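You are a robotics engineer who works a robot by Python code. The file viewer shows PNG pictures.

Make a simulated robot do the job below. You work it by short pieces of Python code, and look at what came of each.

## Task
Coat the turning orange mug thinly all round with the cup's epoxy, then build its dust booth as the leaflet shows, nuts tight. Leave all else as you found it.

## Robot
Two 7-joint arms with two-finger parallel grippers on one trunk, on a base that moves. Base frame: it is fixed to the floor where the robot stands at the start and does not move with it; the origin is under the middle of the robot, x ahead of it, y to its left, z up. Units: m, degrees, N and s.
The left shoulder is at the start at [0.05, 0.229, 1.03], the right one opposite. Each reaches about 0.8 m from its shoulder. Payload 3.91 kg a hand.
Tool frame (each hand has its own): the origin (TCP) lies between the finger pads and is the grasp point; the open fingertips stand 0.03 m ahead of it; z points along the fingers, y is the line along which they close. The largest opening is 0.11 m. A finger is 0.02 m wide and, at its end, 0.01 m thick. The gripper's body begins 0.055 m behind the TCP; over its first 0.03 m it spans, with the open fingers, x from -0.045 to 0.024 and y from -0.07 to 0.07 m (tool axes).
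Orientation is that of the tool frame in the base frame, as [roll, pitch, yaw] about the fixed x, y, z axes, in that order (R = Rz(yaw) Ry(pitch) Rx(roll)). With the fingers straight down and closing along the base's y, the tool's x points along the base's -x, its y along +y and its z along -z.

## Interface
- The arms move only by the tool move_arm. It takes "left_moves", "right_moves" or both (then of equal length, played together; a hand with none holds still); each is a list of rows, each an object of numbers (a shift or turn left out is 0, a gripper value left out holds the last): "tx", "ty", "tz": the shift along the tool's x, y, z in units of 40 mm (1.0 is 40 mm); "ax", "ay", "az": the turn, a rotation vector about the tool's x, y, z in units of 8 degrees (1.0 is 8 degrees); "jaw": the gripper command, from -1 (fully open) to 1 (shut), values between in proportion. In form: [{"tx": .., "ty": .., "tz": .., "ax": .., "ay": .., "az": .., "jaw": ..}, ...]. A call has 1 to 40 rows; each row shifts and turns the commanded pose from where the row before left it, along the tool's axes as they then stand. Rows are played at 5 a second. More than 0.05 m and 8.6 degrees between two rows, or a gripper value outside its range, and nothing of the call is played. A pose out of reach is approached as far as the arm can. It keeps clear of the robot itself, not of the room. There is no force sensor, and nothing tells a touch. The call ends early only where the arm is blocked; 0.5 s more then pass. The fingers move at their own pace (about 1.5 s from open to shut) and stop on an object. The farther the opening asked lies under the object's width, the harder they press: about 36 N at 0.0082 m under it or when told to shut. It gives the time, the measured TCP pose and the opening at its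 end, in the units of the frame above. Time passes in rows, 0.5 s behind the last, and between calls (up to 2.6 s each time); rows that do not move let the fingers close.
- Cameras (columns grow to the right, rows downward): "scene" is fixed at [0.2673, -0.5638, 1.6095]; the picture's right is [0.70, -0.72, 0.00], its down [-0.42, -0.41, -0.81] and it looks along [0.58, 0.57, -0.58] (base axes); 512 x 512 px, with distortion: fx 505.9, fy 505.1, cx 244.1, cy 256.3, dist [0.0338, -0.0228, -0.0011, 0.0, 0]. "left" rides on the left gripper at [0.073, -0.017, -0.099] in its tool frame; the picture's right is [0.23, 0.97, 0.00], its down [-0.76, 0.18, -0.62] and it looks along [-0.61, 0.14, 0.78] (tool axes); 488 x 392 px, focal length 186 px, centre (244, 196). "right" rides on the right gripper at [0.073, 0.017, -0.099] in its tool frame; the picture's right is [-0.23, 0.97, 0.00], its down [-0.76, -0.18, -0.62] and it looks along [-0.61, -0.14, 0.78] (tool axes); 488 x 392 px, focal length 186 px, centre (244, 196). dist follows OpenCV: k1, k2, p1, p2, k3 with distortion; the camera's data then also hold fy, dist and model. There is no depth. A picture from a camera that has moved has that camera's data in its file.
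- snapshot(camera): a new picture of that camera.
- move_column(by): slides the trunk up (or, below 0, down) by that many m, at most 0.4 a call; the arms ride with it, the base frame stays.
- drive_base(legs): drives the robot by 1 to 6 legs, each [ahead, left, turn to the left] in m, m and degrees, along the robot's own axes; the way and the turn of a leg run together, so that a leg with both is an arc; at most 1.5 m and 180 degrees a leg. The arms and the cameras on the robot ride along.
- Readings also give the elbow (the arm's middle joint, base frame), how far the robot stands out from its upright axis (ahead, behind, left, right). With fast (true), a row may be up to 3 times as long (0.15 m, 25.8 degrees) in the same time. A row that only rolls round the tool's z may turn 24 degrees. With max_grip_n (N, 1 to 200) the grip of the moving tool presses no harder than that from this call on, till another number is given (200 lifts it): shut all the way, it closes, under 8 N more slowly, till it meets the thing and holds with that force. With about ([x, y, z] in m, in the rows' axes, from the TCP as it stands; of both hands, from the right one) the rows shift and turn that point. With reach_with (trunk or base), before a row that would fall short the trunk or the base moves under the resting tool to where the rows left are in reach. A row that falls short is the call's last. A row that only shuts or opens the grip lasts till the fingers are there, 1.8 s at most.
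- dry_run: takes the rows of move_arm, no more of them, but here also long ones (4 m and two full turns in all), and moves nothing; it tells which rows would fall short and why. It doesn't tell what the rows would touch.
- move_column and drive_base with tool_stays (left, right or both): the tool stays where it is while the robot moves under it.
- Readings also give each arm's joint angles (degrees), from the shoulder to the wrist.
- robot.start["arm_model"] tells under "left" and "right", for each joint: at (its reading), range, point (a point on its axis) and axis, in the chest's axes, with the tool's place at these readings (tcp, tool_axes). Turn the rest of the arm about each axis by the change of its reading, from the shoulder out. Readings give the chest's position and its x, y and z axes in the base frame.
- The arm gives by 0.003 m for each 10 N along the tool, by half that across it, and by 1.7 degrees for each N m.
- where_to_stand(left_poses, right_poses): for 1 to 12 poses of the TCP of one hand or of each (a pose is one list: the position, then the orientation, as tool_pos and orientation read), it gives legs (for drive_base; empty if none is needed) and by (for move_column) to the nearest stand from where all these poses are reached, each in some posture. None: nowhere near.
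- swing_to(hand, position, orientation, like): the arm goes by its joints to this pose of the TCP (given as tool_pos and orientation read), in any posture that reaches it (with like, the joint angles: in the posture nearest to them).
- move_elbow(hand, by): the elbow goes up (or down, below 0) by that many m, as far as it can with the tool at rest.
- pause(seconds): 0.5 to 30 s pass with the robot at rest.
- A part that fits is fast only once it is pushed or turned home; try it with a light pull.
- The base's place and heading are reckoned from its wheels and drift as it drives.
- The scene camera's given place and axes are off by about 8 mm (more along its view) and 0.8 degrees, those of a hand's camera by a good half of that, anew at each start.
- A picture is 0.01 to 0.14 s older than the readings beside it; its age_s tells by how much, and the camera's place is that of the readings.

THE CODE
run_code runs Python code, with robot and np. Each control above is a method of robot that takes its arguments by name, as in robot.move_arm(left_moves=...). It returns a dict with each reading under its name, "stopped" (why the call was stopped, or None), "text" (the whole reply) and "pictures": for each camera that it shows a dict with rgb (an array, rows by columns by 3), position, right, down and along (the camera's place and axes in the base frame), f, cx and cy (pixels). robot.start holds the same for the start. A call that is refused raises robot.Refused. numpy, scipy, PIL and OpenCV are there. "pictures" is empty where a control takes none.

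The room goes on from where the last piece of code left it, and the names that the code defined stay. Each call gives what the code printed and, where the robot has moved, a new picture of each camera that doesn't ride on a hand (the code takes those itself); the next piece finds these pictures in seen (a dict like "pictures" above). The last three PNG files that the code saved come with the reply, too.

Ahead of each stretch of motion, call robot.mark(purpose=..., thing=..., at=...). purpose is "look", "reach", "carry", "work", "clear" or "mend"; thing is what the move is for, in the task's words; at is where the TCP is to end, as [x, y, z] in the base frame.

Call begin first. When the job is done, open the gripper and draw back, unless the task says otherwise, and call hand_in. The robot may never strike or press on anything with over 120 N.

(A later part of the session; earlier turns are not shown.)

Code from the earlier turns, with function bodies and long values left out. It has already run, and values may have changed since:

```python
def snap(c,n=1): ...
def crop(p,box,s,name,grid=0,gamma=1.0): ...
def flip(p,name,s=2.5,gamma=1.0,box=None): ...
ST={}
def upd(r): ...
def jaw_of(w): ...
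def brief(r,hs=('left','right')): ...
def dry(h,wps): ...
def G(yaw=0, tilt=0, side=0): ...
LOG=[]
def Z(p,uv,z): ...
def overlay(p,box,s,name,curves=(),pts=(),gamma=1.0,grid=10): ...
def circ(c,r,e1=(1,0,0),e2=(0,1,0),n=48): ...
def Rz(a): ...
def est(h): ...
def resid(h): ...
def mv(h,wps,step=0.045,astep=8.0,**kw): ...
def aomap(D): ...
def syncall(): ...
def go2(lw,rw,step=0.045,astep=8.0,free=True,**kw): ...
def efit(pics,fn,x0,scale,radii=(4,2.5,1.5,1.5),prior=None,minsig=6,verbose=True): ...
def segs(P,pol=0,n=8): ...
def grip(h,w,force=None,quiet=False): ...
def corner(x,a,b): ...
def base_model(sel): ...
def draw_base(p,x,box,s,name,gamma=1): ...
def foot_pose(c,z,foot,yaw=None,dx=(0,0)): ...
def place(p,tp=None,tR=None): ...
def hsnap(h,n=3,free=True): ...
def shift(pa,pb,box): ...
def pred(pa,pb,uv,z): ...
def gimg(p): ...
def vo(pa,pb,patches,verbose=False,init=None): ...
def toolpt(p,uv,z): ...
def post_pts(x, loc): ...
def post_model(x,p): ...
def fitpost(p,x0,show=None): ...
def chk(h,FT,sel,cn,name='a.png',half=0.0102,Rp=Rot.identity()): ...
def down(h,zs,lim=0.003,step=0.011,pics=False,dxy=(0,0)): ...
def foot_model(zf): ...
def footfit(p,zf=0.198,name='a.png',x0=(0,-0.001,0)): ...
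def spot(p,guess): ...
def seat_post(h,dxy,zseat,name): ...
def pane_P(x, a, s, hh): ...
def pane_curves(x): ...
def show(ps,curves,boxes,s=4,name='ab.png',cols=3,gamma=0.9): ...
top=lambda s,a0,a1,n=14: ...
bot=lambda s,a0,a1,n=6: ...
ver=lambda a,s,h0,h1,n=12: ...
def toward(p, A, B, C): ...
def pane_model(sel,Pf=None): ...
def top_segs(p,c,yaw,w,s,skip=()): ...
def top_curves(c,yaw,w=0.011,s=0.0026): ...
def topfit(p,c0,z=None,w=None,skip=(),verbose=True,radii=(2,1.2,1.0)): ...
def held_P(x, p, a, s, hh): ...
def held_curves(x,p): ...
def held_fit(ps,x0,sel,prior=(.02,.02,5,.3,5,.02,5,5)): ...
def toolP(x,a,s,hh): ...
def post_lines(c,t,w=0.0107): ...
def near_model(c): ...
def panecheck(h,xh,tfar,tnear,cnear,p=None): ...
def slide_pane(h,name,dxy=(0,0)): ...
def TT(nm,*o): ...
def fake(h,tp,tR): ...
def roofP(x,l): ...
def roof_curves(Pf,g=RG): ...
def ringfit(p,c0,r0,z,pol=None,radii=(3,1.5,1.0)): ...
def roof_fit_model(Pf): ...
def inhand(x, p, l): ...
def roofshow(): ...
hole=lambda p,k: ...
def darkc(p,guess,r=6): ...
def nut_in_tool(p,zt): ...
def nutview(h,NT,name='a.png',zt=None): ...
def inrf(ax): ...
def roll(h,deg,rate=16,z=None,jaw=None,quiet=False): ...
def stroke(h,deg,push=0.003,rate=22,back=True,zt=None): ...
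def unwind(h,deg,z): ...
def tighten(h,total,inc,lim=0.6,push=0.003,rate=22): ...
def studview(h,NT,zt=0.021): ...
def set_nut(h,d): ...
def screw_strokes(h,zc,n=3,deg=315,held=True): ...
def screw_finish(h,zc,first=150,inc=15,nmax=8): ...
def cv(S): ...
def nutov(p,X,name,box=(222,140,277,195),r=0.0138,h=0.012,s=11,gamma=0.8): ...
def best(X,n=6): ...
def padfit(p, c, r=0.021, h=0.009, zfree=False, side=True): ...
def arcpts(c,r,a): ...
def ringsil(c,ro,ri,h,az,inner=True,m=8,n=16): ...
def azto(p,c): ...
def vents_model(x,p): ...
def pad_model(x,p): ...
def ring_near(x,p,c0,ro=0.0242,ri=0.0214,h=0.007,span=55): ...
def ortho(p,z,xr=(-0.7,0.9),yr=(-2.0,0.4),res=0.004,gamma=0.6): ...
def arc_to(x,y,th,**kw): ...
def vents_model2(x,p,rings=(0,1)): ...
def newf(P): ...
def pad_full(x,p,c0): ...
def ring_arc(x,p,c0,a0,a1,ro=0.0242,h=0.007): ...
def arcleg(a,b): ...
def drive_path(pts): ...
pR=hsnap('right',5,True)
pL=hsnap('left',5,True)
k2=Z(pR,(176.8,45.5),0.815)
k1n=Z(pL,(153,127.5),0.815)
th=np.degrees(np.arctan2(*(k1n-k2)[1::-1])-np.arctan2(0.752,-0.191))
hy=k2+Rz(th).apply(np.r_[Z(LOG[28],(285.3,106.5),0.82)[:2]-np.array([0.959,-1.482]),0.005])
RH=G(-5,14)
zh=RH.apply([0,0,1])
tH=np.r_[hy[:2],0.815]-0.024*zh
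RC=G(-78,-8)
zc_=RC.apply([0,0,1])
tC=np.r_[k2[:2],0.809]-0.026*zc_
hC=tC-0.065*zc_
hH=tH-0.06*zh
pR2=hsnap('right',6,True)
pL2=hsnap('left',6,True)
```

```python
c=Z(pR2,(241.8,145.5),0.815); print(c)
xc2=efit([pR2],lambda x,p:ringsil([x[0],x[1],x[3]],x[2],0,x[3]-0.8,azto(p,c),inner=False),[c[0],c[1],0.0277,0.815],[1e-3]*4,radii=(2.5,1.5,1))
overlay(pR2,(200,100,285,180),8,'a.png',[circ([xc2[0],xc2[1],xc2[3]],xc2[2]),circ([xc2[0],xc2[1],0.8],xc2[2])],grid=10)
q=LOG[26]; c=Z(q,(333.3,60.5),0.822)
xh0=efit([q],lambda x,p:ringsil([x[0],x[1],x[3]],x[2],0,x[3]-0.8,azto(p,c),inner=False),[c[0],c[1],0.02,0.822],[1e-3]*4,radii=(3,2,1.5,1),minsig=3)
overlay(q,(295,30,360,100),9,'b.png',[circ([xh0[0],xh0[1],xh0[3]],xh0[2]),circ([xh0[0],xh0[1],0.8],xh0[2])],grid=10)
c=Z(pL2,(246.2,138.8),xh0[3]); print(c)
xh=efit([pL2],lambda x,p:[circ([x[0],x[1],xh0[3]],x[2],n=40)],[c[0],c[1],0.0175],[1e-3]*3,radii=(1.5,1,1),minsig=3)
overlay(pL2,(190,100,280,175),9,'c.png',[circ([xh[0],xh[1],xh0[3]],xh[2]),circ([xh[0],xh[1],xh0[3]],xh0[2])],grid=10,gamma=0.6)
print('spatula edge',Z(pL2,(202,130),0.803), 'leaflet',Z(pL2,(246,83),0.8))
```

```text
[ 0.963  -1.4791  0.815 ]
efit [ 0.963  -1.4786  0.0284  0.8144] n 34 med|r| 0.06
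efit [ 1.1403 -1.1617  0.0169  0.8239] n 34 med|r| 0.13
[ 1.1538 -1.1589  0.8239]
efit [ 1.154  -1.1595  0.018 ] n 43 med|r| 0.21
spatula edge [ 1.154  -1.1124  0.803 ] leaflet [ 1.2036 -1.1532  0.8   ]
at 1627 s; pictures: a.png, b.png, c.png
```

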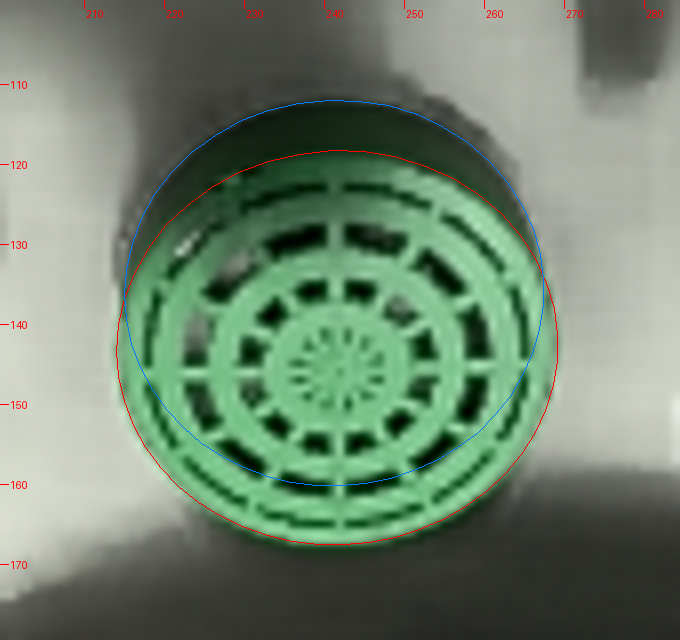

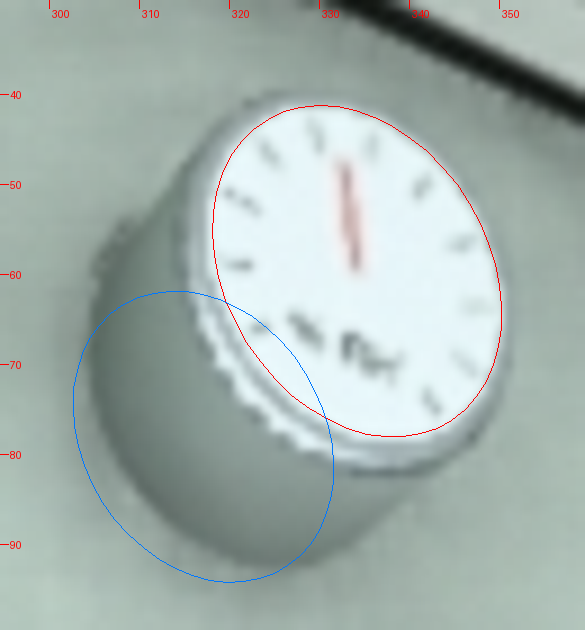

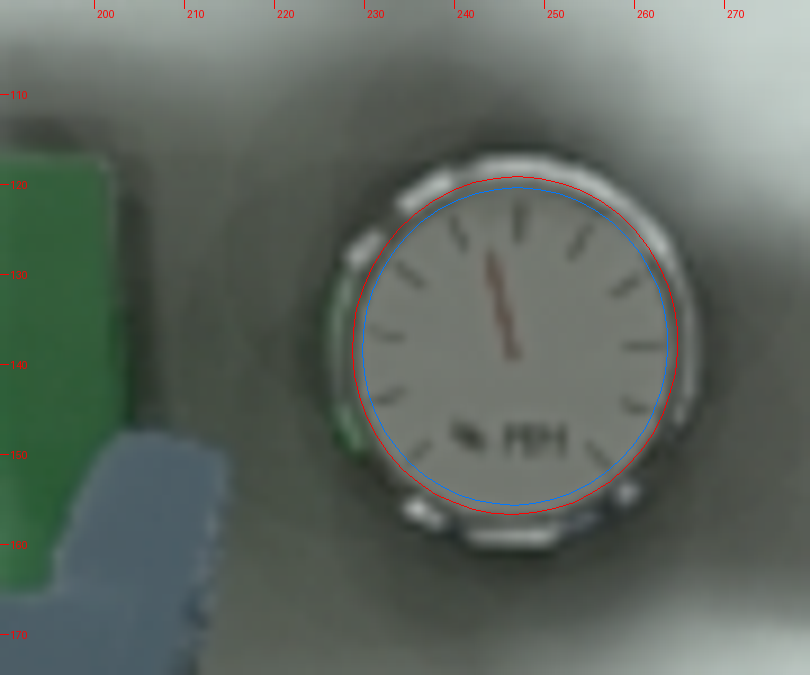

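```python
k2=np.array([0.9635,-1.4788,0.809]); tC=k2-0.026*zc_
dirH=np.array([np.cos(np.radians(-5)),np.sin(np.radians(-5)),0]); tH=np.array([1.1543,-1.1595,0.839])-0.005*dirH
robot.mark(purpose='reach',thing='far green cap and the hygrometer',at=list(map(float,tC)))
r=go2([(tH-0.02*zh,RH,None,0.015),(tH-0.006*zh,RH,None,0.007),(tH,RH)],[(tC-0.02*zc_,RC,None,0.016),(tC-0.006*zc_,RC,None,0.007),(tC,RC)],free=False)
okk=not r['stopped'] and all(np.linalg.norm(resid(h)[0])<0.004 for h in('left','right'))
if okk:
    r=upd(robot.move_arm(left_moves=[{'jaw':1.0}],right_moves=[{'jaw':1.0}],max_grip_n=30)); print(r['left_opening'],r['right_opening'],resid('left'),resid('right'))
pR3=hsnap('right',6,False); pL3=hsnap('left',6,False)
crop(pR3,(180,115,300,220),8,'a.png',10,0.8); crop(pL3,(190,120,310,225),8,'b.png',10,0.6)
```

```text
t=1628.6 left at [ 1.1493 -1.1591  0.839 ] res mm [-1.7 -0.3 -0.8] deg [-0.2 -0.1  0.2] open 0.0562 q [84.2, 13.3, -109.6, 45.0, -85.3, 58.4, 26.2]
t=1628.6 right at [ 0.9643 -1.4823  0.8348] res mm [-2.2  0.8  0.6] deg [-0.2 -0.  -0.2] open 0.0704 q [84.2, 42.1, -105.9, 97.8, -91.5, 65.3, 136.1]
0.0401 0.054 (array([-0.0017, -0.0005, -0.0007]), array([-0.1993, -0.087 ,  0.054 ])) (array([-0.002 ,  0.0007,  0.0009]), array([-0.2188,  0.0517,  0.4103]))
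at 1632 s; pictures: scene, a.png, b.png
```

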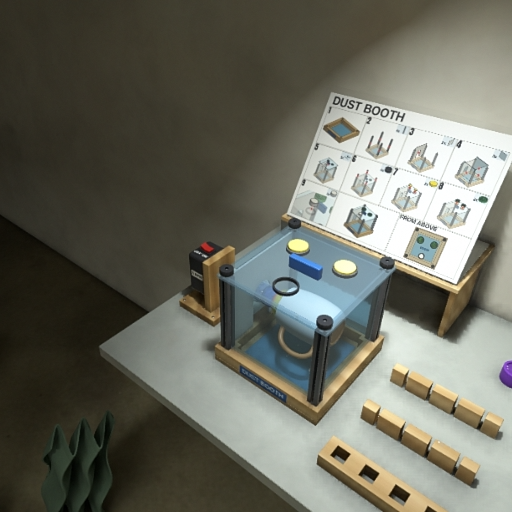

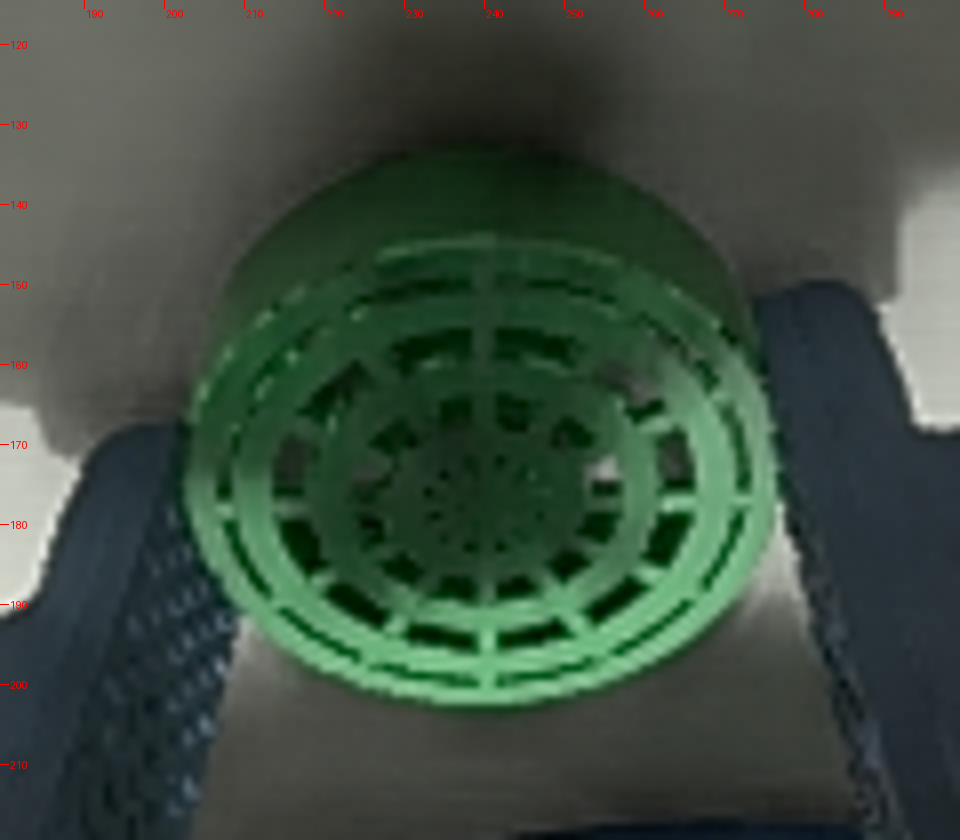

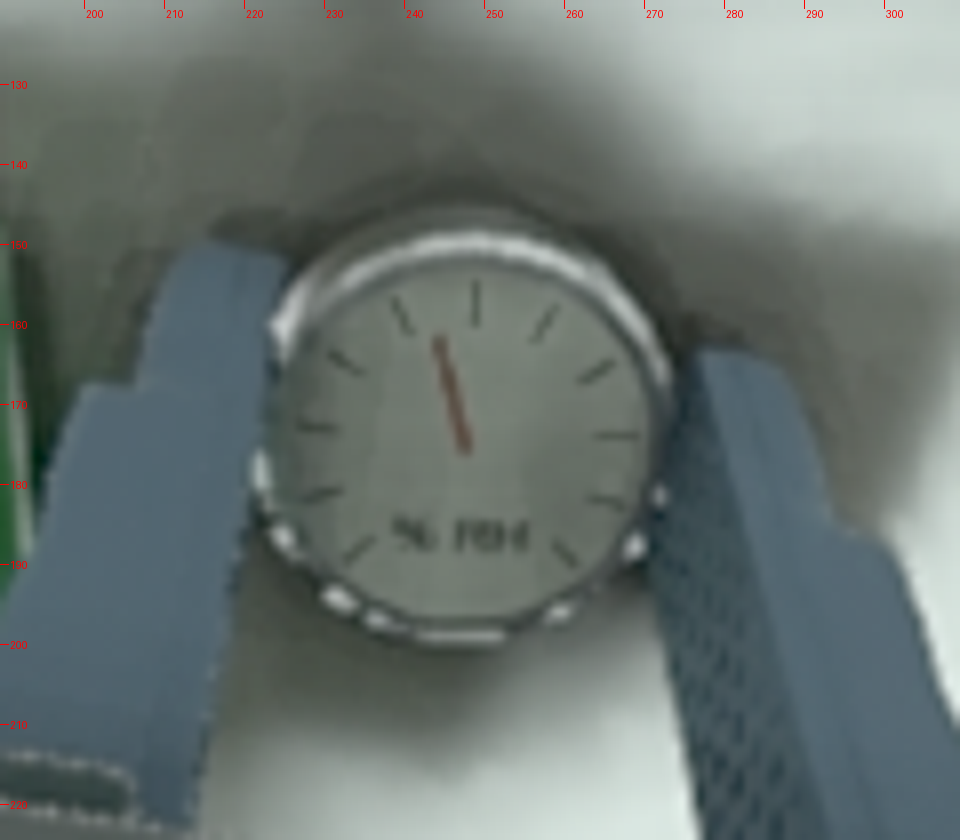

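```python
c=np.array([0.963,-1.4787,0.8146])
xk=efit([pR3],lambda x,p:ringsil([x[0],x[1],x[2]],0.028,0,0.0146,azto(p,c),inner=False,m=25),[*c],[1e-3]*3,radii=(2.5,1.5,1),prior=[0.02,0.02,0.3]); CT=pR3['tR'].inv().apply(xk-pR3['tp']); print(CT,pR3['tp'])
print(Z(pL3,(247.5,176),0.819),pL3['tp'])
robot.mark(purpose='carry',thing='green cap and hygrometer to the booth',at=[0.90,-1.56,1.15])
syncall()
RC2=G(-55,-8); RH2=G(0,14)
r=go2([(tH-0.02*zh,RH,None,0.01),(tH-0.10*zh,RH,None,0.03),((1.03,-1.10,1.07),RH),((0.90,-1.0,1.14),RH2),((0.82,-0.96,1.16),RH2)],[(tC-0.02*zc_,RC,None,0.01),(tC-0.10*zc_,RC,None,0.03),(tC-0.2*zc_,RC),((0.91,-1.56,1.15),RC2,None,0.02)])
pR4=hsnap('right',4,True); pL4=hsnap('left',4,True); flip(pR4,'a.png'); flip(pL4,'b.png')
```

```text
efit [ 0.9613 -1.48    0.8163] n 28 med|r| 0.05
[0.0009 0.0006 0.0195] [ 0.9623 -1.4816  0.8357]
[ 1.1511 -1.1593  0.819 ] [ 1.1476 -1.1596  0.8383]
t=1636.3 left at [ 0.82 -0.96  1.16] res mm [4.4 1.7 2.7] deg [ 0.1  0.2 -0.5] open 0.0401 q [137.0, 81.6, -98.8, 120.2, -72.8, 107.8, 38.2]
  large residual left [4.4 1.7 2.7] [ 0.1  0.2 -0.5] -> resync
t=1636.3 right at [ 0.91 -1.56  1.15] res mm [ 3.  -2.4 -0.2] deg [ 0.2 -0.1 -0.2] open 0.054 q [115.7, 56.0, -88.2, 102.9, -62.1, 106.0, 110.7]
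at 1638 s; pictures: scene, a.png, b.png
```

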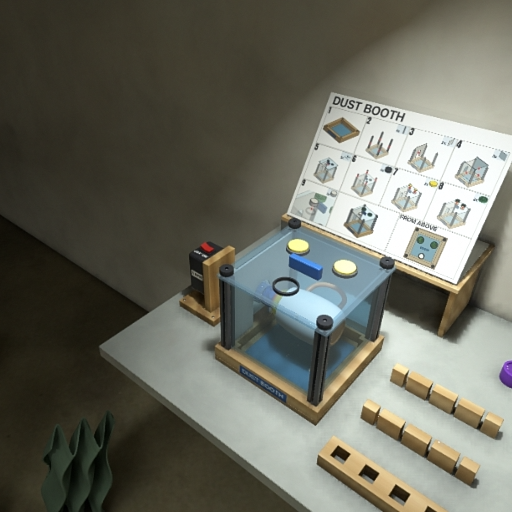

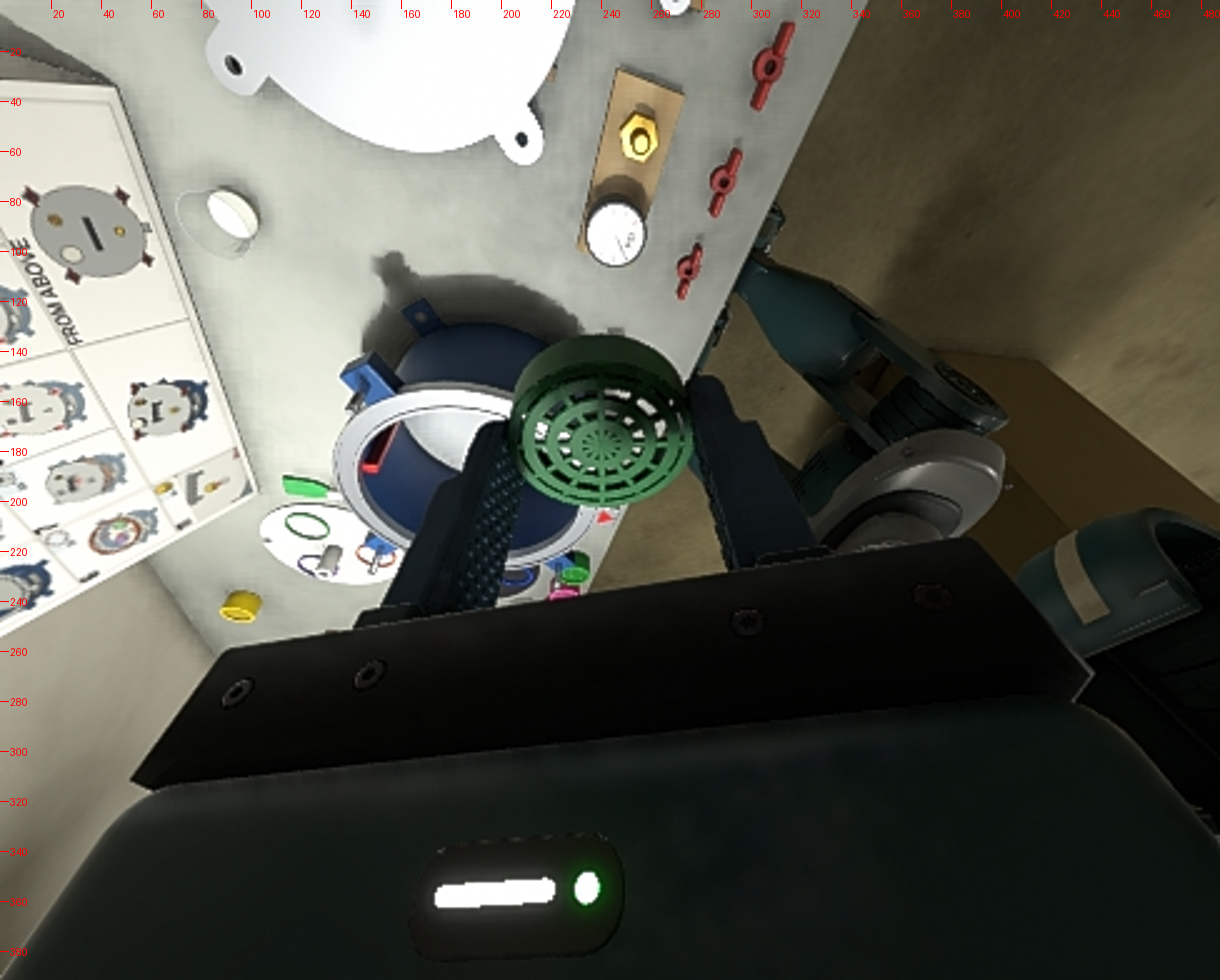

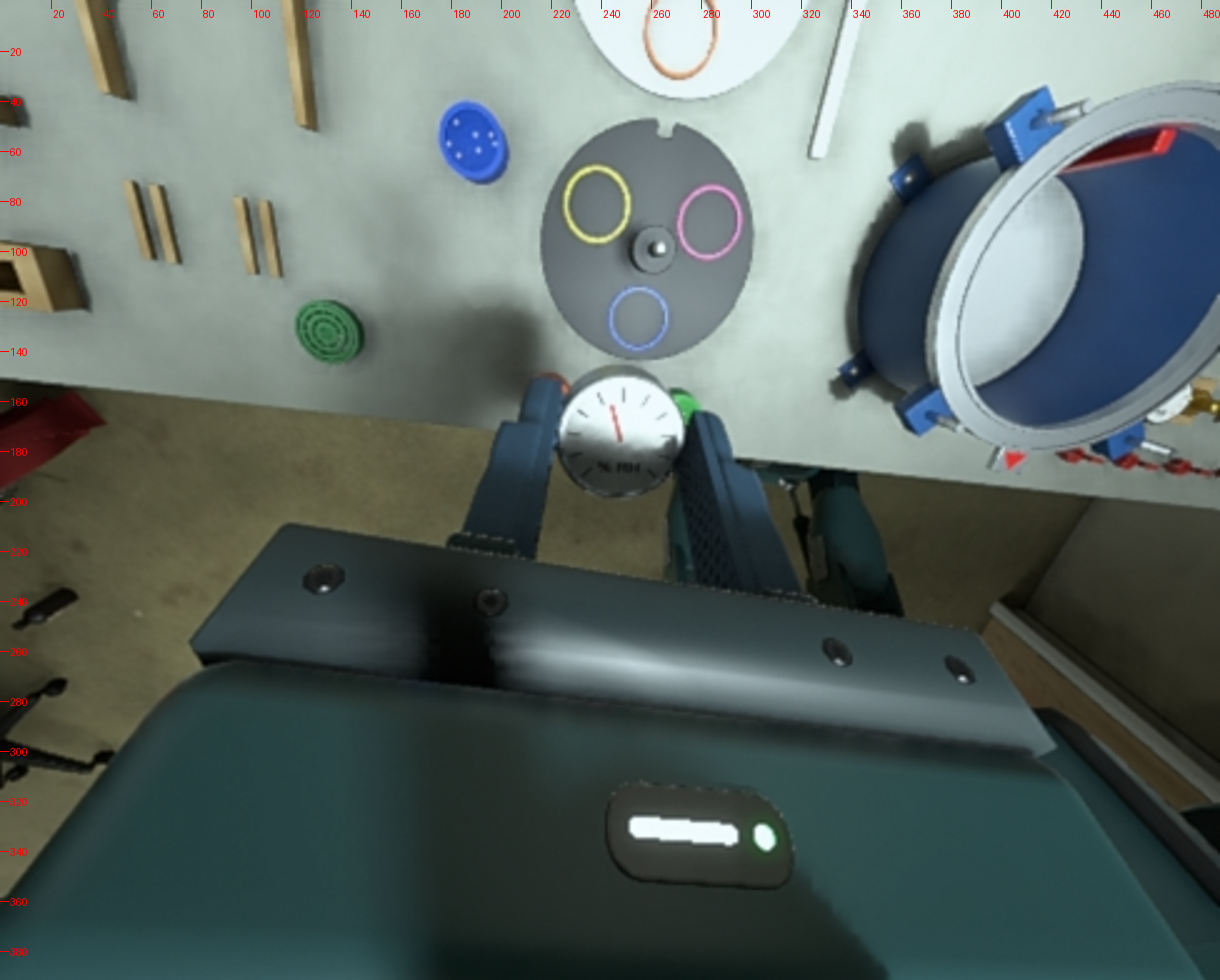

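```python
robot.mark(purpose='carry',thing='green cap and hygrometer to the booth',at=[0.83,-0.36,1.15])
r=drive_path([(0.425,-0.125,1.5)])
pR5=hsnap('right',5,True); pL5=hsnap('left',5,True); flip(pR5,'a.png'); flip(pL5,'b.png')
```

```text
t=1649.2 stop=None base=[0.4395, -0.1242, 1.5] cz=1.151
  left [0.7663, 0.2433, 1.1622] [-179.9, -13.9, -1.0] open=0.0401 q=[136.9, 81.6, -98.8, 120.2, -72.9, 107.8, 38.7] elb=[0.5212, 0.4122, 1.195]
  right [0.8434, -0.3605, 1.1488] [-179.9, 8.1, -56.4] open=0.054 q=[115.7, 56.1, -88.2, 103.0, -62.1, 106.0, 110.7] elb=[0.6669, -0.5917, 1.2329]
at 1651 s; pictures: scene, a.png, b.png
```

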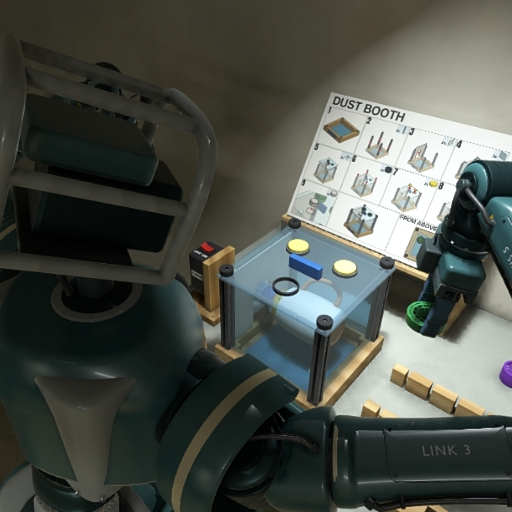

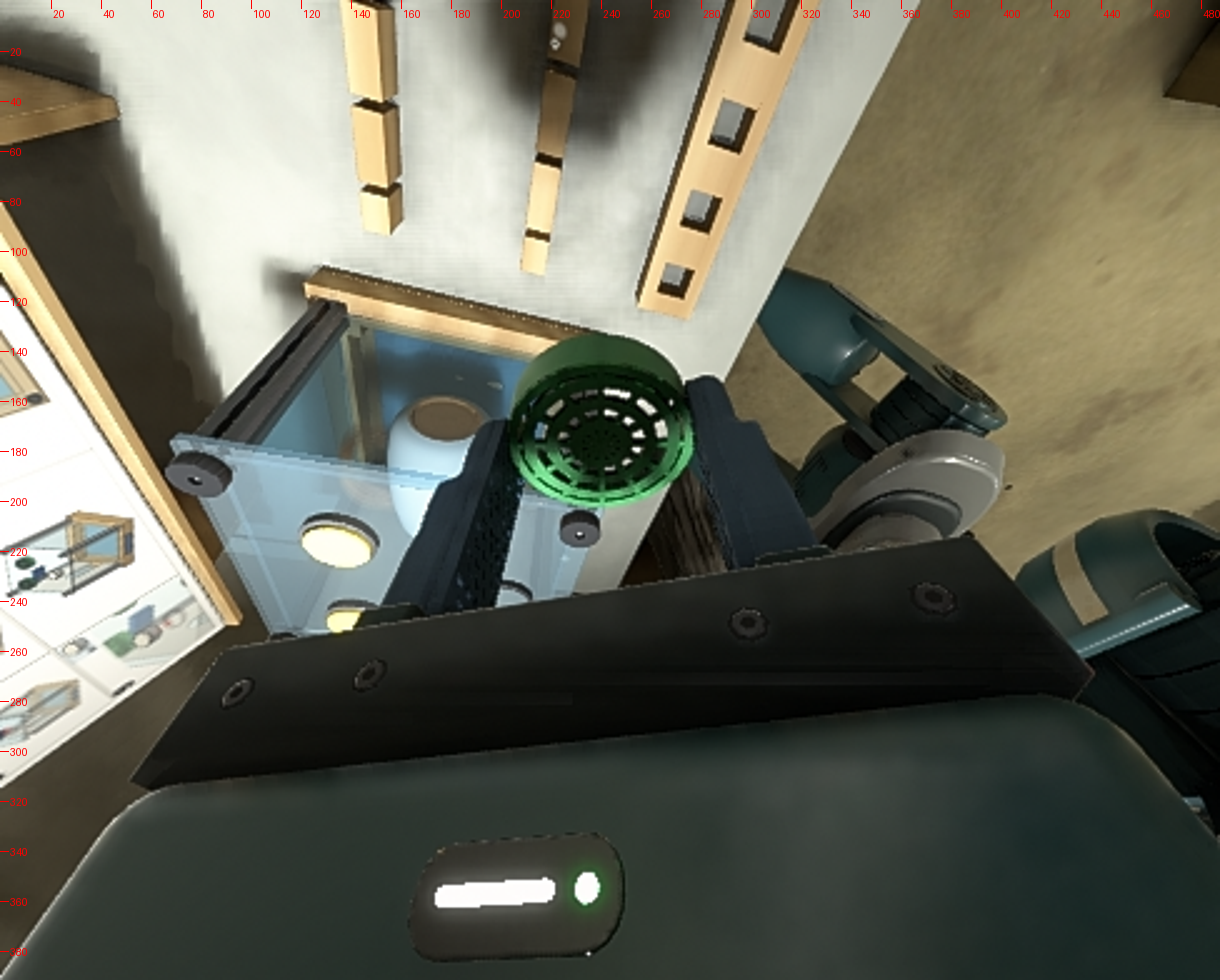

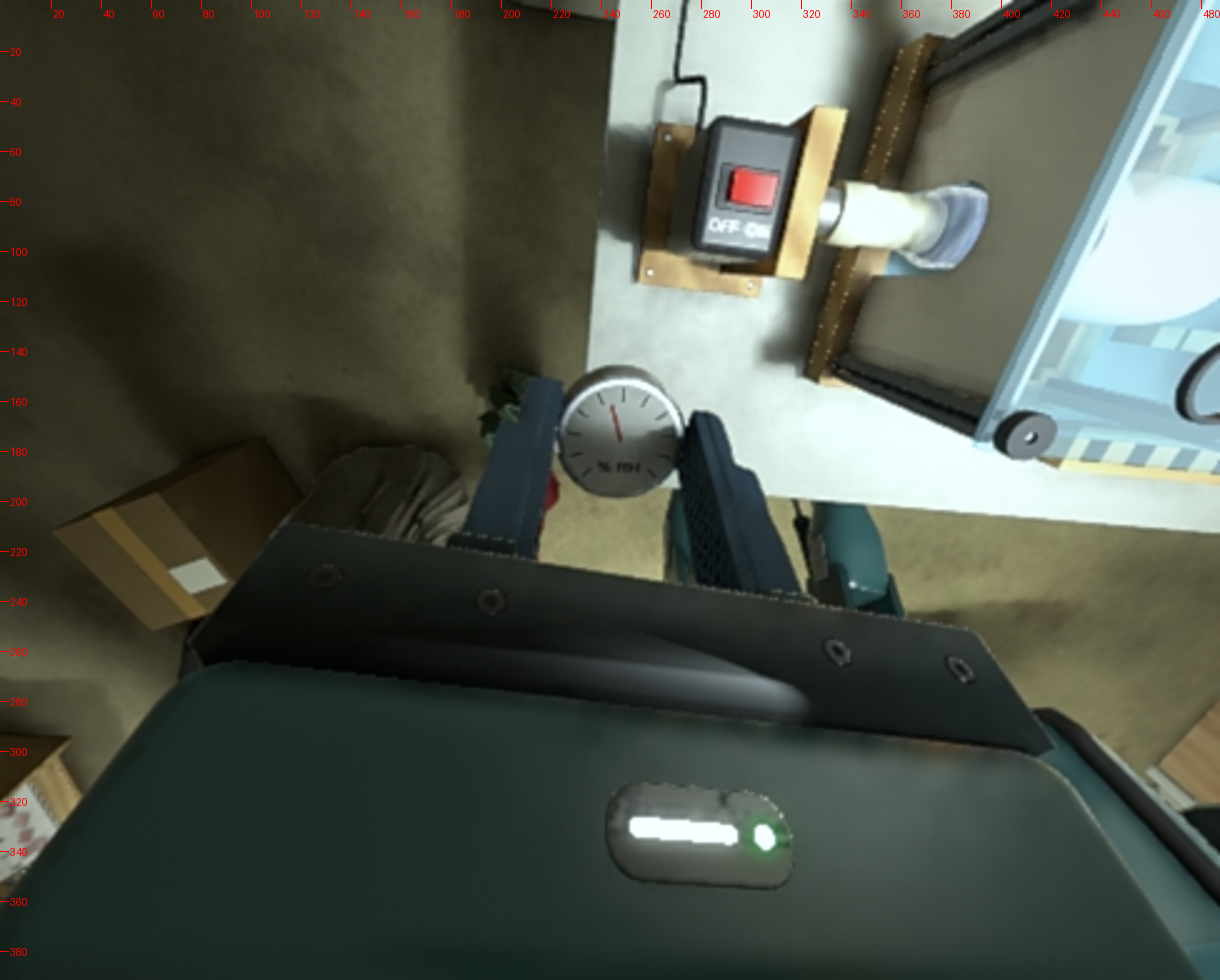

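```python
c=Z(pR5,(135,217.5),1.0415); print(c,Z(pR5,(78.5,191.3),1.043),Z(pR5,(231.5,213),1.043))
vR=np.r_[c[:2],1.0382]
xr=efit([pR5],lambda x,p:ringsil([x[0],x[1],1.0382],0.0242,0,0.007,azto(p,vR),inner=False)[:1],vR[:2],[1e-3]*2,radii=(2,1.5,1)); vR=np.r_[xr,1.0382]
CT=np.array([0.0007,0.0006,0.0200]); ax=pR5['tp']+pR5['tR'].apply(CT)
xk=efit([pR5],lambda x,p:ringsil([x[0],x[1],x[2]],0.028,0,x[3],azto(p,ax),inner=False,m=25),[*ax,0.0146],[1e-3]*4,radii=(2,1.5,1),prior=[0.02,0.02,0.1,0.1]); print(pR5['tR'].inv().apply(xk[:3]-pR5['tp']))
t=vR+np.array([0,0,0.0146+0.022])-RC2.apply(CT); print(t)
robot.mark(purpose='carry',thing='first green cap to the right vent',at=[float(t[0]),float(t[1]),1.066])
mv('right',[((0.92,-0.22,1.135),RC2),(t+np.array([0,-0.008,0.012]),RC2,None,0.025),(t,RC2,None,0.007),(t,RC2)])
p20=hsnap('right',8,True); ax=p20['tp']+p20['tR'].apply(CT)
xr=efit([p20],lambda x,p:ring_near(x,p,vR,span=60)[:1],vR[:2],[1e-3]*2,radii=(4,2,1.5,1)); print('ring-cap',(xr-ax[:2])*1000)
overlay(p20,(190,105,290,210),10,'a.png',ring_near(xr,p20,vR,span=60)+ringsil(ax,0.028,0,0.0146,azto(p20,ax),inner=False),grid=10)
```

```text
[ 0.9511 -0.1496  1.0415] [ 1.0212 -0.1927  1.043 ] [ 0.8027 -0.2125  1.043 ]
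efit [ 0.9527 -0.1453] n 17 med|r| 0.10
efit [ 0.8411 -0.3573  1.1248  0.0144] n 34 med|r| 0.21
[-0.0005  0.0001  0.0243]
[ 0.9544 -0.1467  1.0947]
t=1654.0 right at [ 0.9544 -0.1467  1.0947] res mm [-0.3 -0.5 -0.6] deg [ 0.1  0.2 -0.2] open 0.054 q [105.9, 14.6, -91.2, 68.2, -69.0, 95.4, 111.8]
efit [ 0.9527 -0.1447] n 21 med|r| 0.05
ring-cap [0.1584 0.9014]
at 1656 s; pictures: scene, a.png
```

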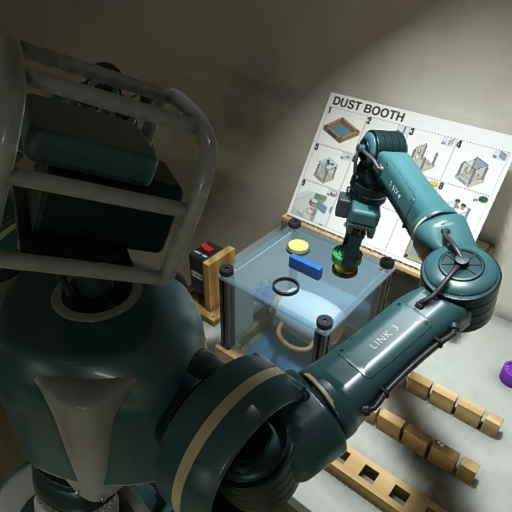

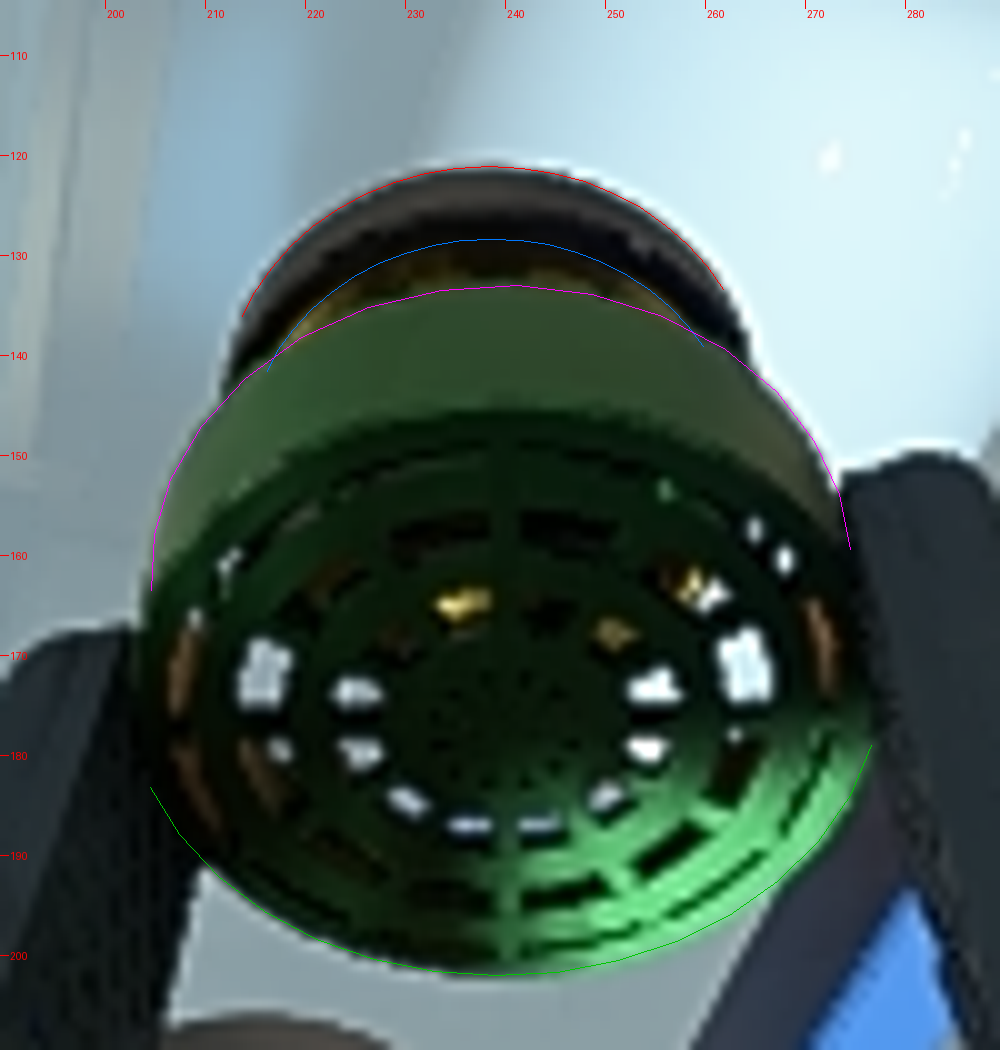

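```python
ps=snap('scene',16)
cs=Z(ps,(344.7,268.5),1.0382); print(cs)
def side_arcs(c,r,az,w=32,h=0):
    return [arcpts(np.array(c),r,az+np.radians(np.linspace(s*90-w,s*90+w,7))) for s in (1,-1)]
az=azto(ps,cs)
xs=efit([ps],lambda x,p:[arcpts([x[0],x[1],1.0312],0.0242,az+np.radians(np.linspace(-85,85,24)))],cs[:2],[1e-3]*2,radii=(1.5,1,0.8))
off=np.r_[xs,0]-np.r_[xr,0]; axs=ax+off
overlay(ps,(322,238,368,284),22,'a.png',[circ([xs[0],xs[1],1.0312],0.0242),circ(axs,0.028),circ(axs-np.array([0,0,0.0146]),0.028)],grid=5,gamma=0.8)
print(np.degrees(az))
```

```text
[ 0.9532 -0.1537  1.0382]
efit [ 0.9561 -0.1513] n 25 med|r| 0.06
-149.12164792036003
at 1661 s; pictures: a.png
```

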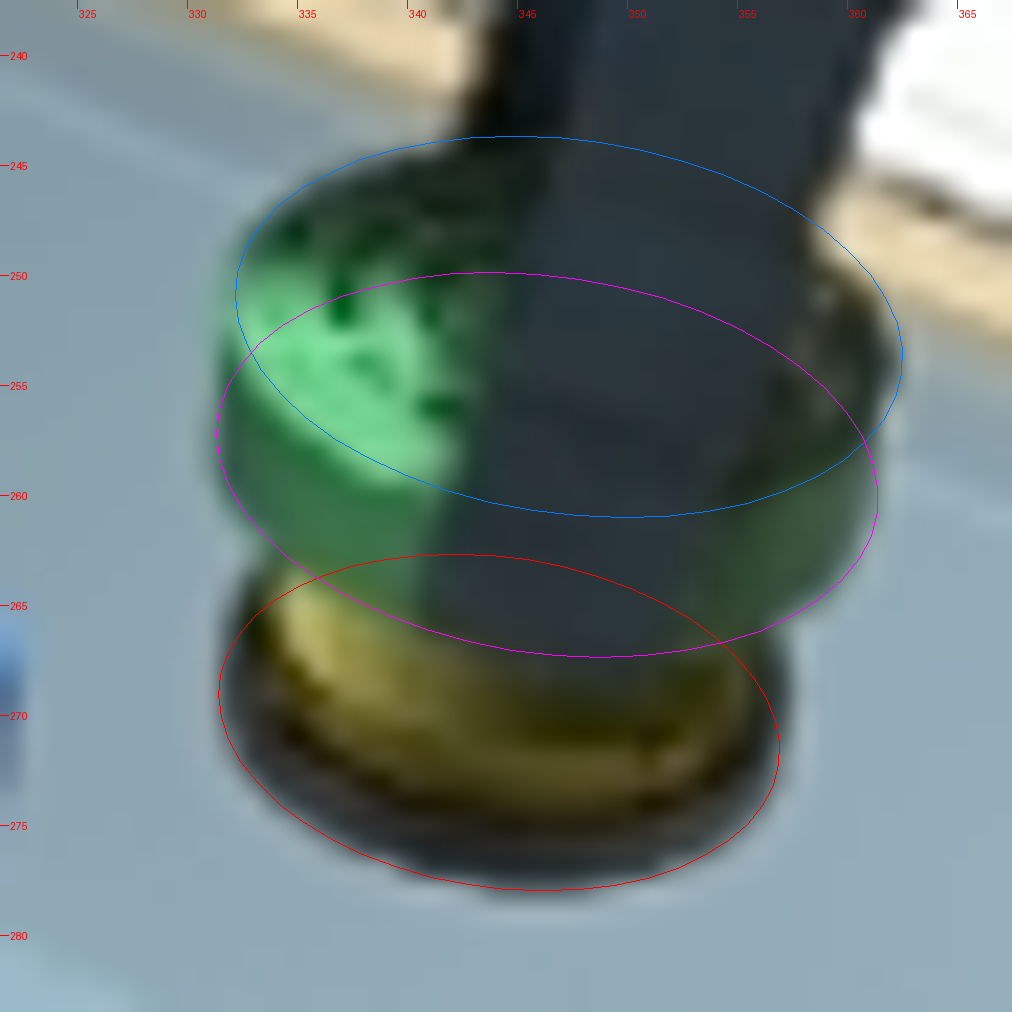

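```python
p0,R0=est('right'); q=p0+np.array([0.0003,0.0006,0])
robot.mark(purpose='carry',thing='first green cap onto the right vent',at=[float(q[0]),float(q[1]),1.066])
mv('right',[(np.r_[q[:2],1.081],None,None,0.007),(np.r_[q[:2],1.0755],None,None,0.003),(np.r_[q[:2],1.0755],None)],free=False)
p21=hsnap('right',8,True); ax=p21['tp']+p21['tR'].apply(CT)
xr2=efit([p21],lambda x,p:ring_near(x,p,vR,span=45)[:1],xr,[1e-3]*2,radii=(1.5,1,1)); print('ring-cap',(xr2-ax[:2])*1000)
overlay(p21,(190,115,290,210),10,'a.png',ring_near(xr2,p21,vR,span=60)[:1]+ringsil(ax,0.028,0,0.0146,azto(p21,ax),inner=False),grid=10)
```

```text
t=1662.4 right at [ 0.9546 -0.1464  1.0755] res mm [-0.8 -0.7  0.8] deg [ 0.  -0.  -0.1] open 0.054 q [104.3, 15.0, -91.9, 69.6, -70.0, 93.5, 112.2]
efit [ 0.9535 -0.1458] n 21 med|r| 0.02
ring-cap [ 0.692  -0.8347]
at 1664 s; pictures: scene, a.png
```

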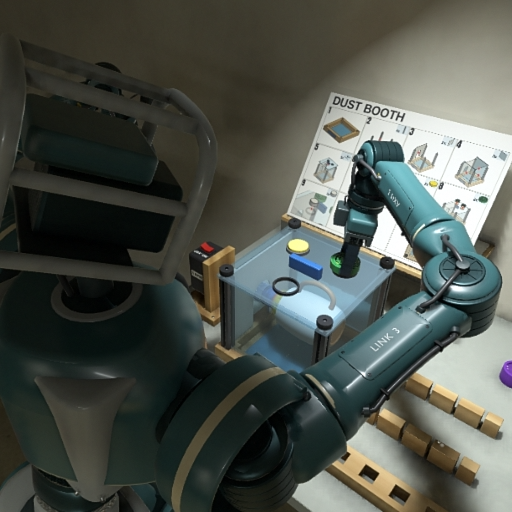

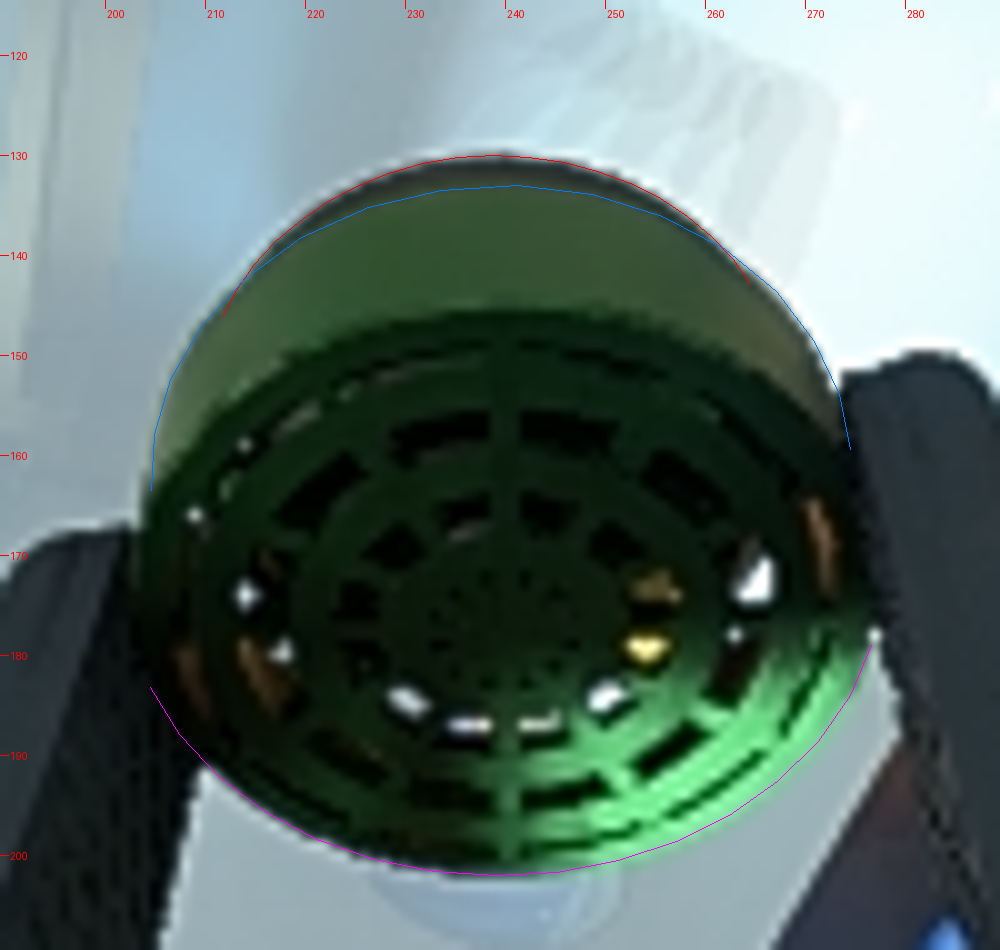

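```python
ps3=snap('scene',16)
def capsil_s(x,p,z,dz=0):
    c=np.array([x[0],x[1],z+dz]); b=c-np.array([0,0,0.0146])
    return [arcpts(b,0.028,az+np.radians(np.linspace(-88,-45,6))),arcpts(b,0.028,az+np.radians(np.linspace(45,88,6))),arcpts(c,0.028,az+np.radians(np.linspace(-150,-92,7))),arcpts(c,0.028,az+np.radians(np.linspace(92,115,4)))]
zt_=ax[2]
xc_s=efit([ps3],lambda x,p:capsil_s(x,p,zt_),(ax+off)[:2],[1e-3]*2,radii=(1.5,1,0.8))
d=(xs-xc_s); print('ring-cap',d*1000,'across view',d@np.array([-np.sin(az),np.cos(az)])*1000,np.array([-np.sin(az),np.cos(az)]))
overlay(ps3,(322,244,368,284),22,'a.png',capsil_s(xc_s,ps3,zt_)+[circ([xs[0],xs[1],1.0312],0.0242)],grid=5,gamma=0.8)
```

```text
efit [ 0.9549 -0.1506] n 21 med|r| 0.11
ring-cap [ 1.2459 -0.6484] across view 1.1958792641541642 [ 0.5132 -0.8583]
at 1670 s; pictures: a.png
```

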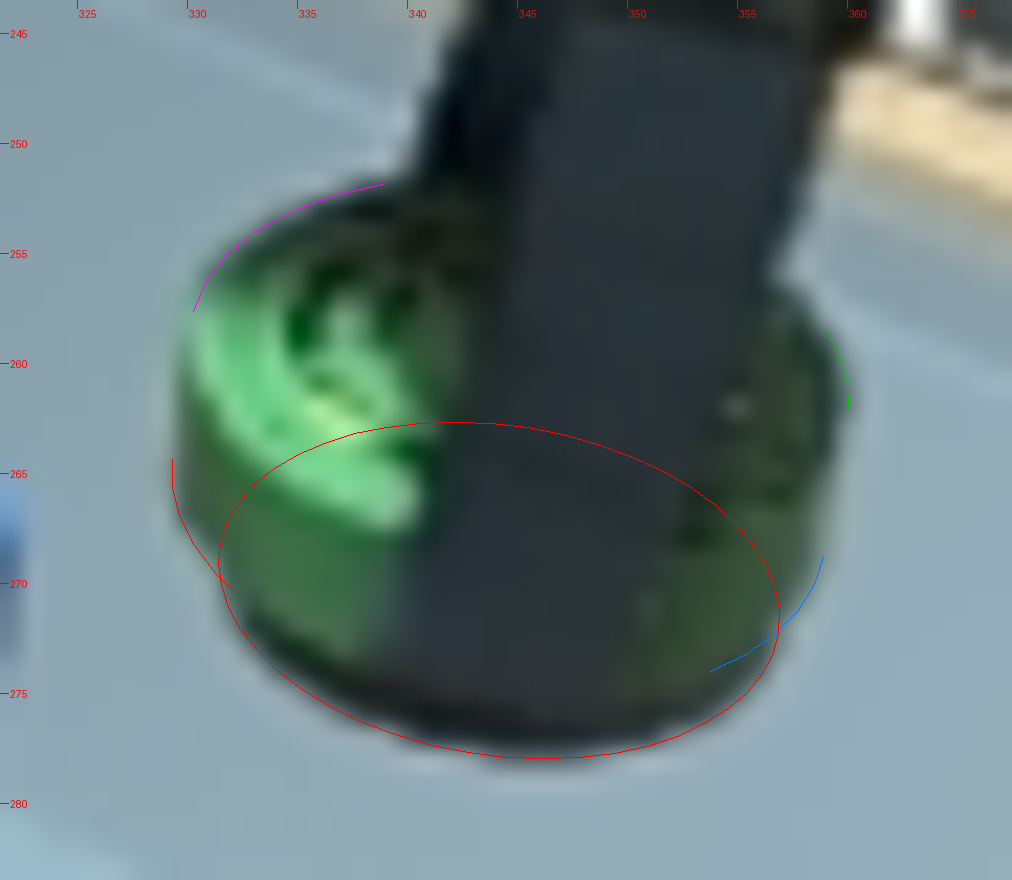

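```python
p0,R0=est('right'); q=p0+np.array([0.0006,-0.0008,0])
robot.mark(purpose='work',thing='press the first green cap home',at=[float(q[0]),float(q[1]),1.066])
mv('right',[(np.r_[q[:2],1.075],None),(np.r_[q[:2],1.069],None,None,0.002)],free=False)
pA=hsnap('right',4,False)
if resid('right')[0][2]<0.0028:
    ok,s=down('right',[1.063],lim=0.02,step=0.002)
pB=hsnap('right',6,False)
crop(pB,(190,115,290,210),10,'a.png',10); print(pA['tp'],pB['tp'])
```

```text
t=1670.8 right at [ 0.9552 -0.1472  1.069 ] res mm [-1.9  0.5  0. ] deg [ 0.1  0.1 -0.1] open 0.054 q [103.7, 15.1, -92.2, 69.8, -70.4, 92.9, 112.1]
t=1672.4 right at [ 0.9552 -0.1472  1.063 ] res mm [-1.   1.4  4.7] deg [ 0.1 -0.2  0.1] open 0.054 q [103.6, 15.4, -92.3, 70.3, -70.6, 92.4, 112.2]
[ 0.9533 -0.1467  1.069 ] [ 0.9542 -0.1458  1.0677]
at 1674 s; pictures: scene, a.png
```

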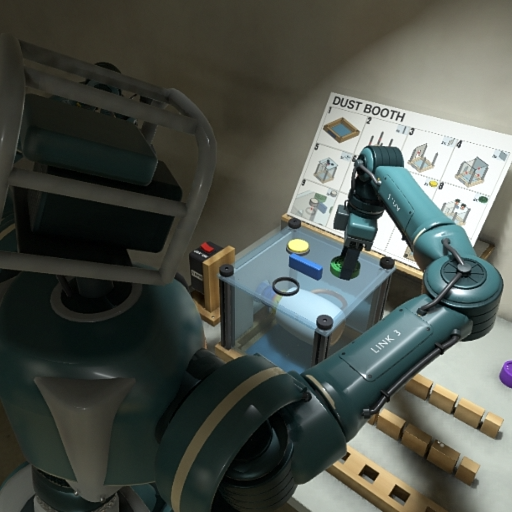

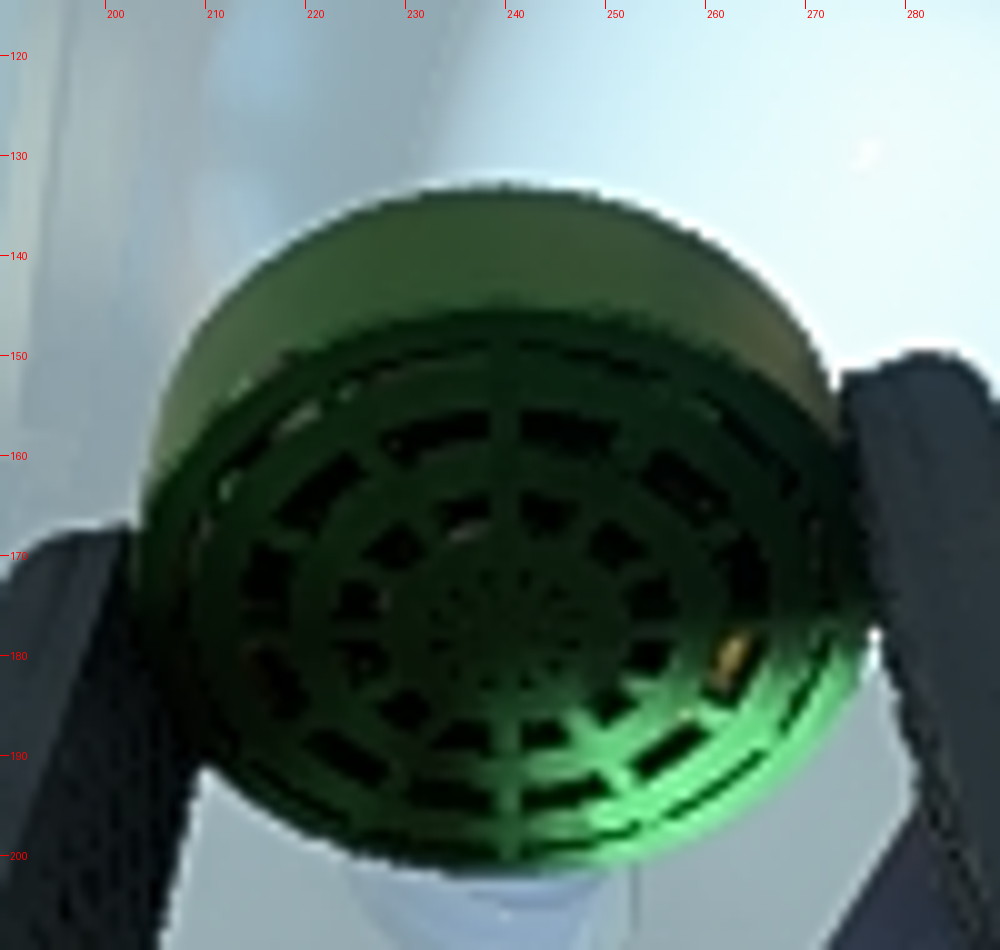

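```python
robot.mark(purpose='work',thing='press the first green cap home and try it',at=[0.955,-0.147,1.067])
ok,s=down('right',[1.058],lim=0.02,step=0.002)
pC=hsnap('right',6,False)
ok,s=down('right',[1.0672],lim=0.02,step=0.004); pD=hsnap('right',6,False)
ok,s=down('right',[1.0697],lim=0.02,step=0.002); pE=hsnap('right',6,False)
flip(pD,'a.png')
print([np.round(p_['tp'][2],4) for p_ in (pA,pB,pC,pD,pE)])
```

```text
t=1674.4 right at [ 0.9552 -0.1472  1.058 ] res mm [-1.1 -0.6  8.2] deg [ 0.1 -0.1  0.1] open 0.054 q [103.4, 15.4, -92.3, 70.2, -70.6, 92.4, 112.1]
t=1676.5 right at [ 0.9552 -0.1472  1.0672] res mm [-1.  -0.6 -1. ] deg [ 0.2 -0.1  0.1] open 0.054 q [103.5, 15.4, -92.3, 70.4, -70.6, 92.5, 112.2]
t=1678.3 right at [ 0.9552 -0.1472  1.0697] res mm [-1.  -0.6 -3.5] deg [ 0.1  0.1 -0.1] open 0.054 q [103.5, 15.4, -92.3, 70.4, -70.5, 92.5, 112.2]
[np.float64(1.069), np.float64(1.0677), np.float64(1.0662), np.float64(1.0662), np.float64(1.0662)]
at 1680 s; pictures: scene, a.png
```

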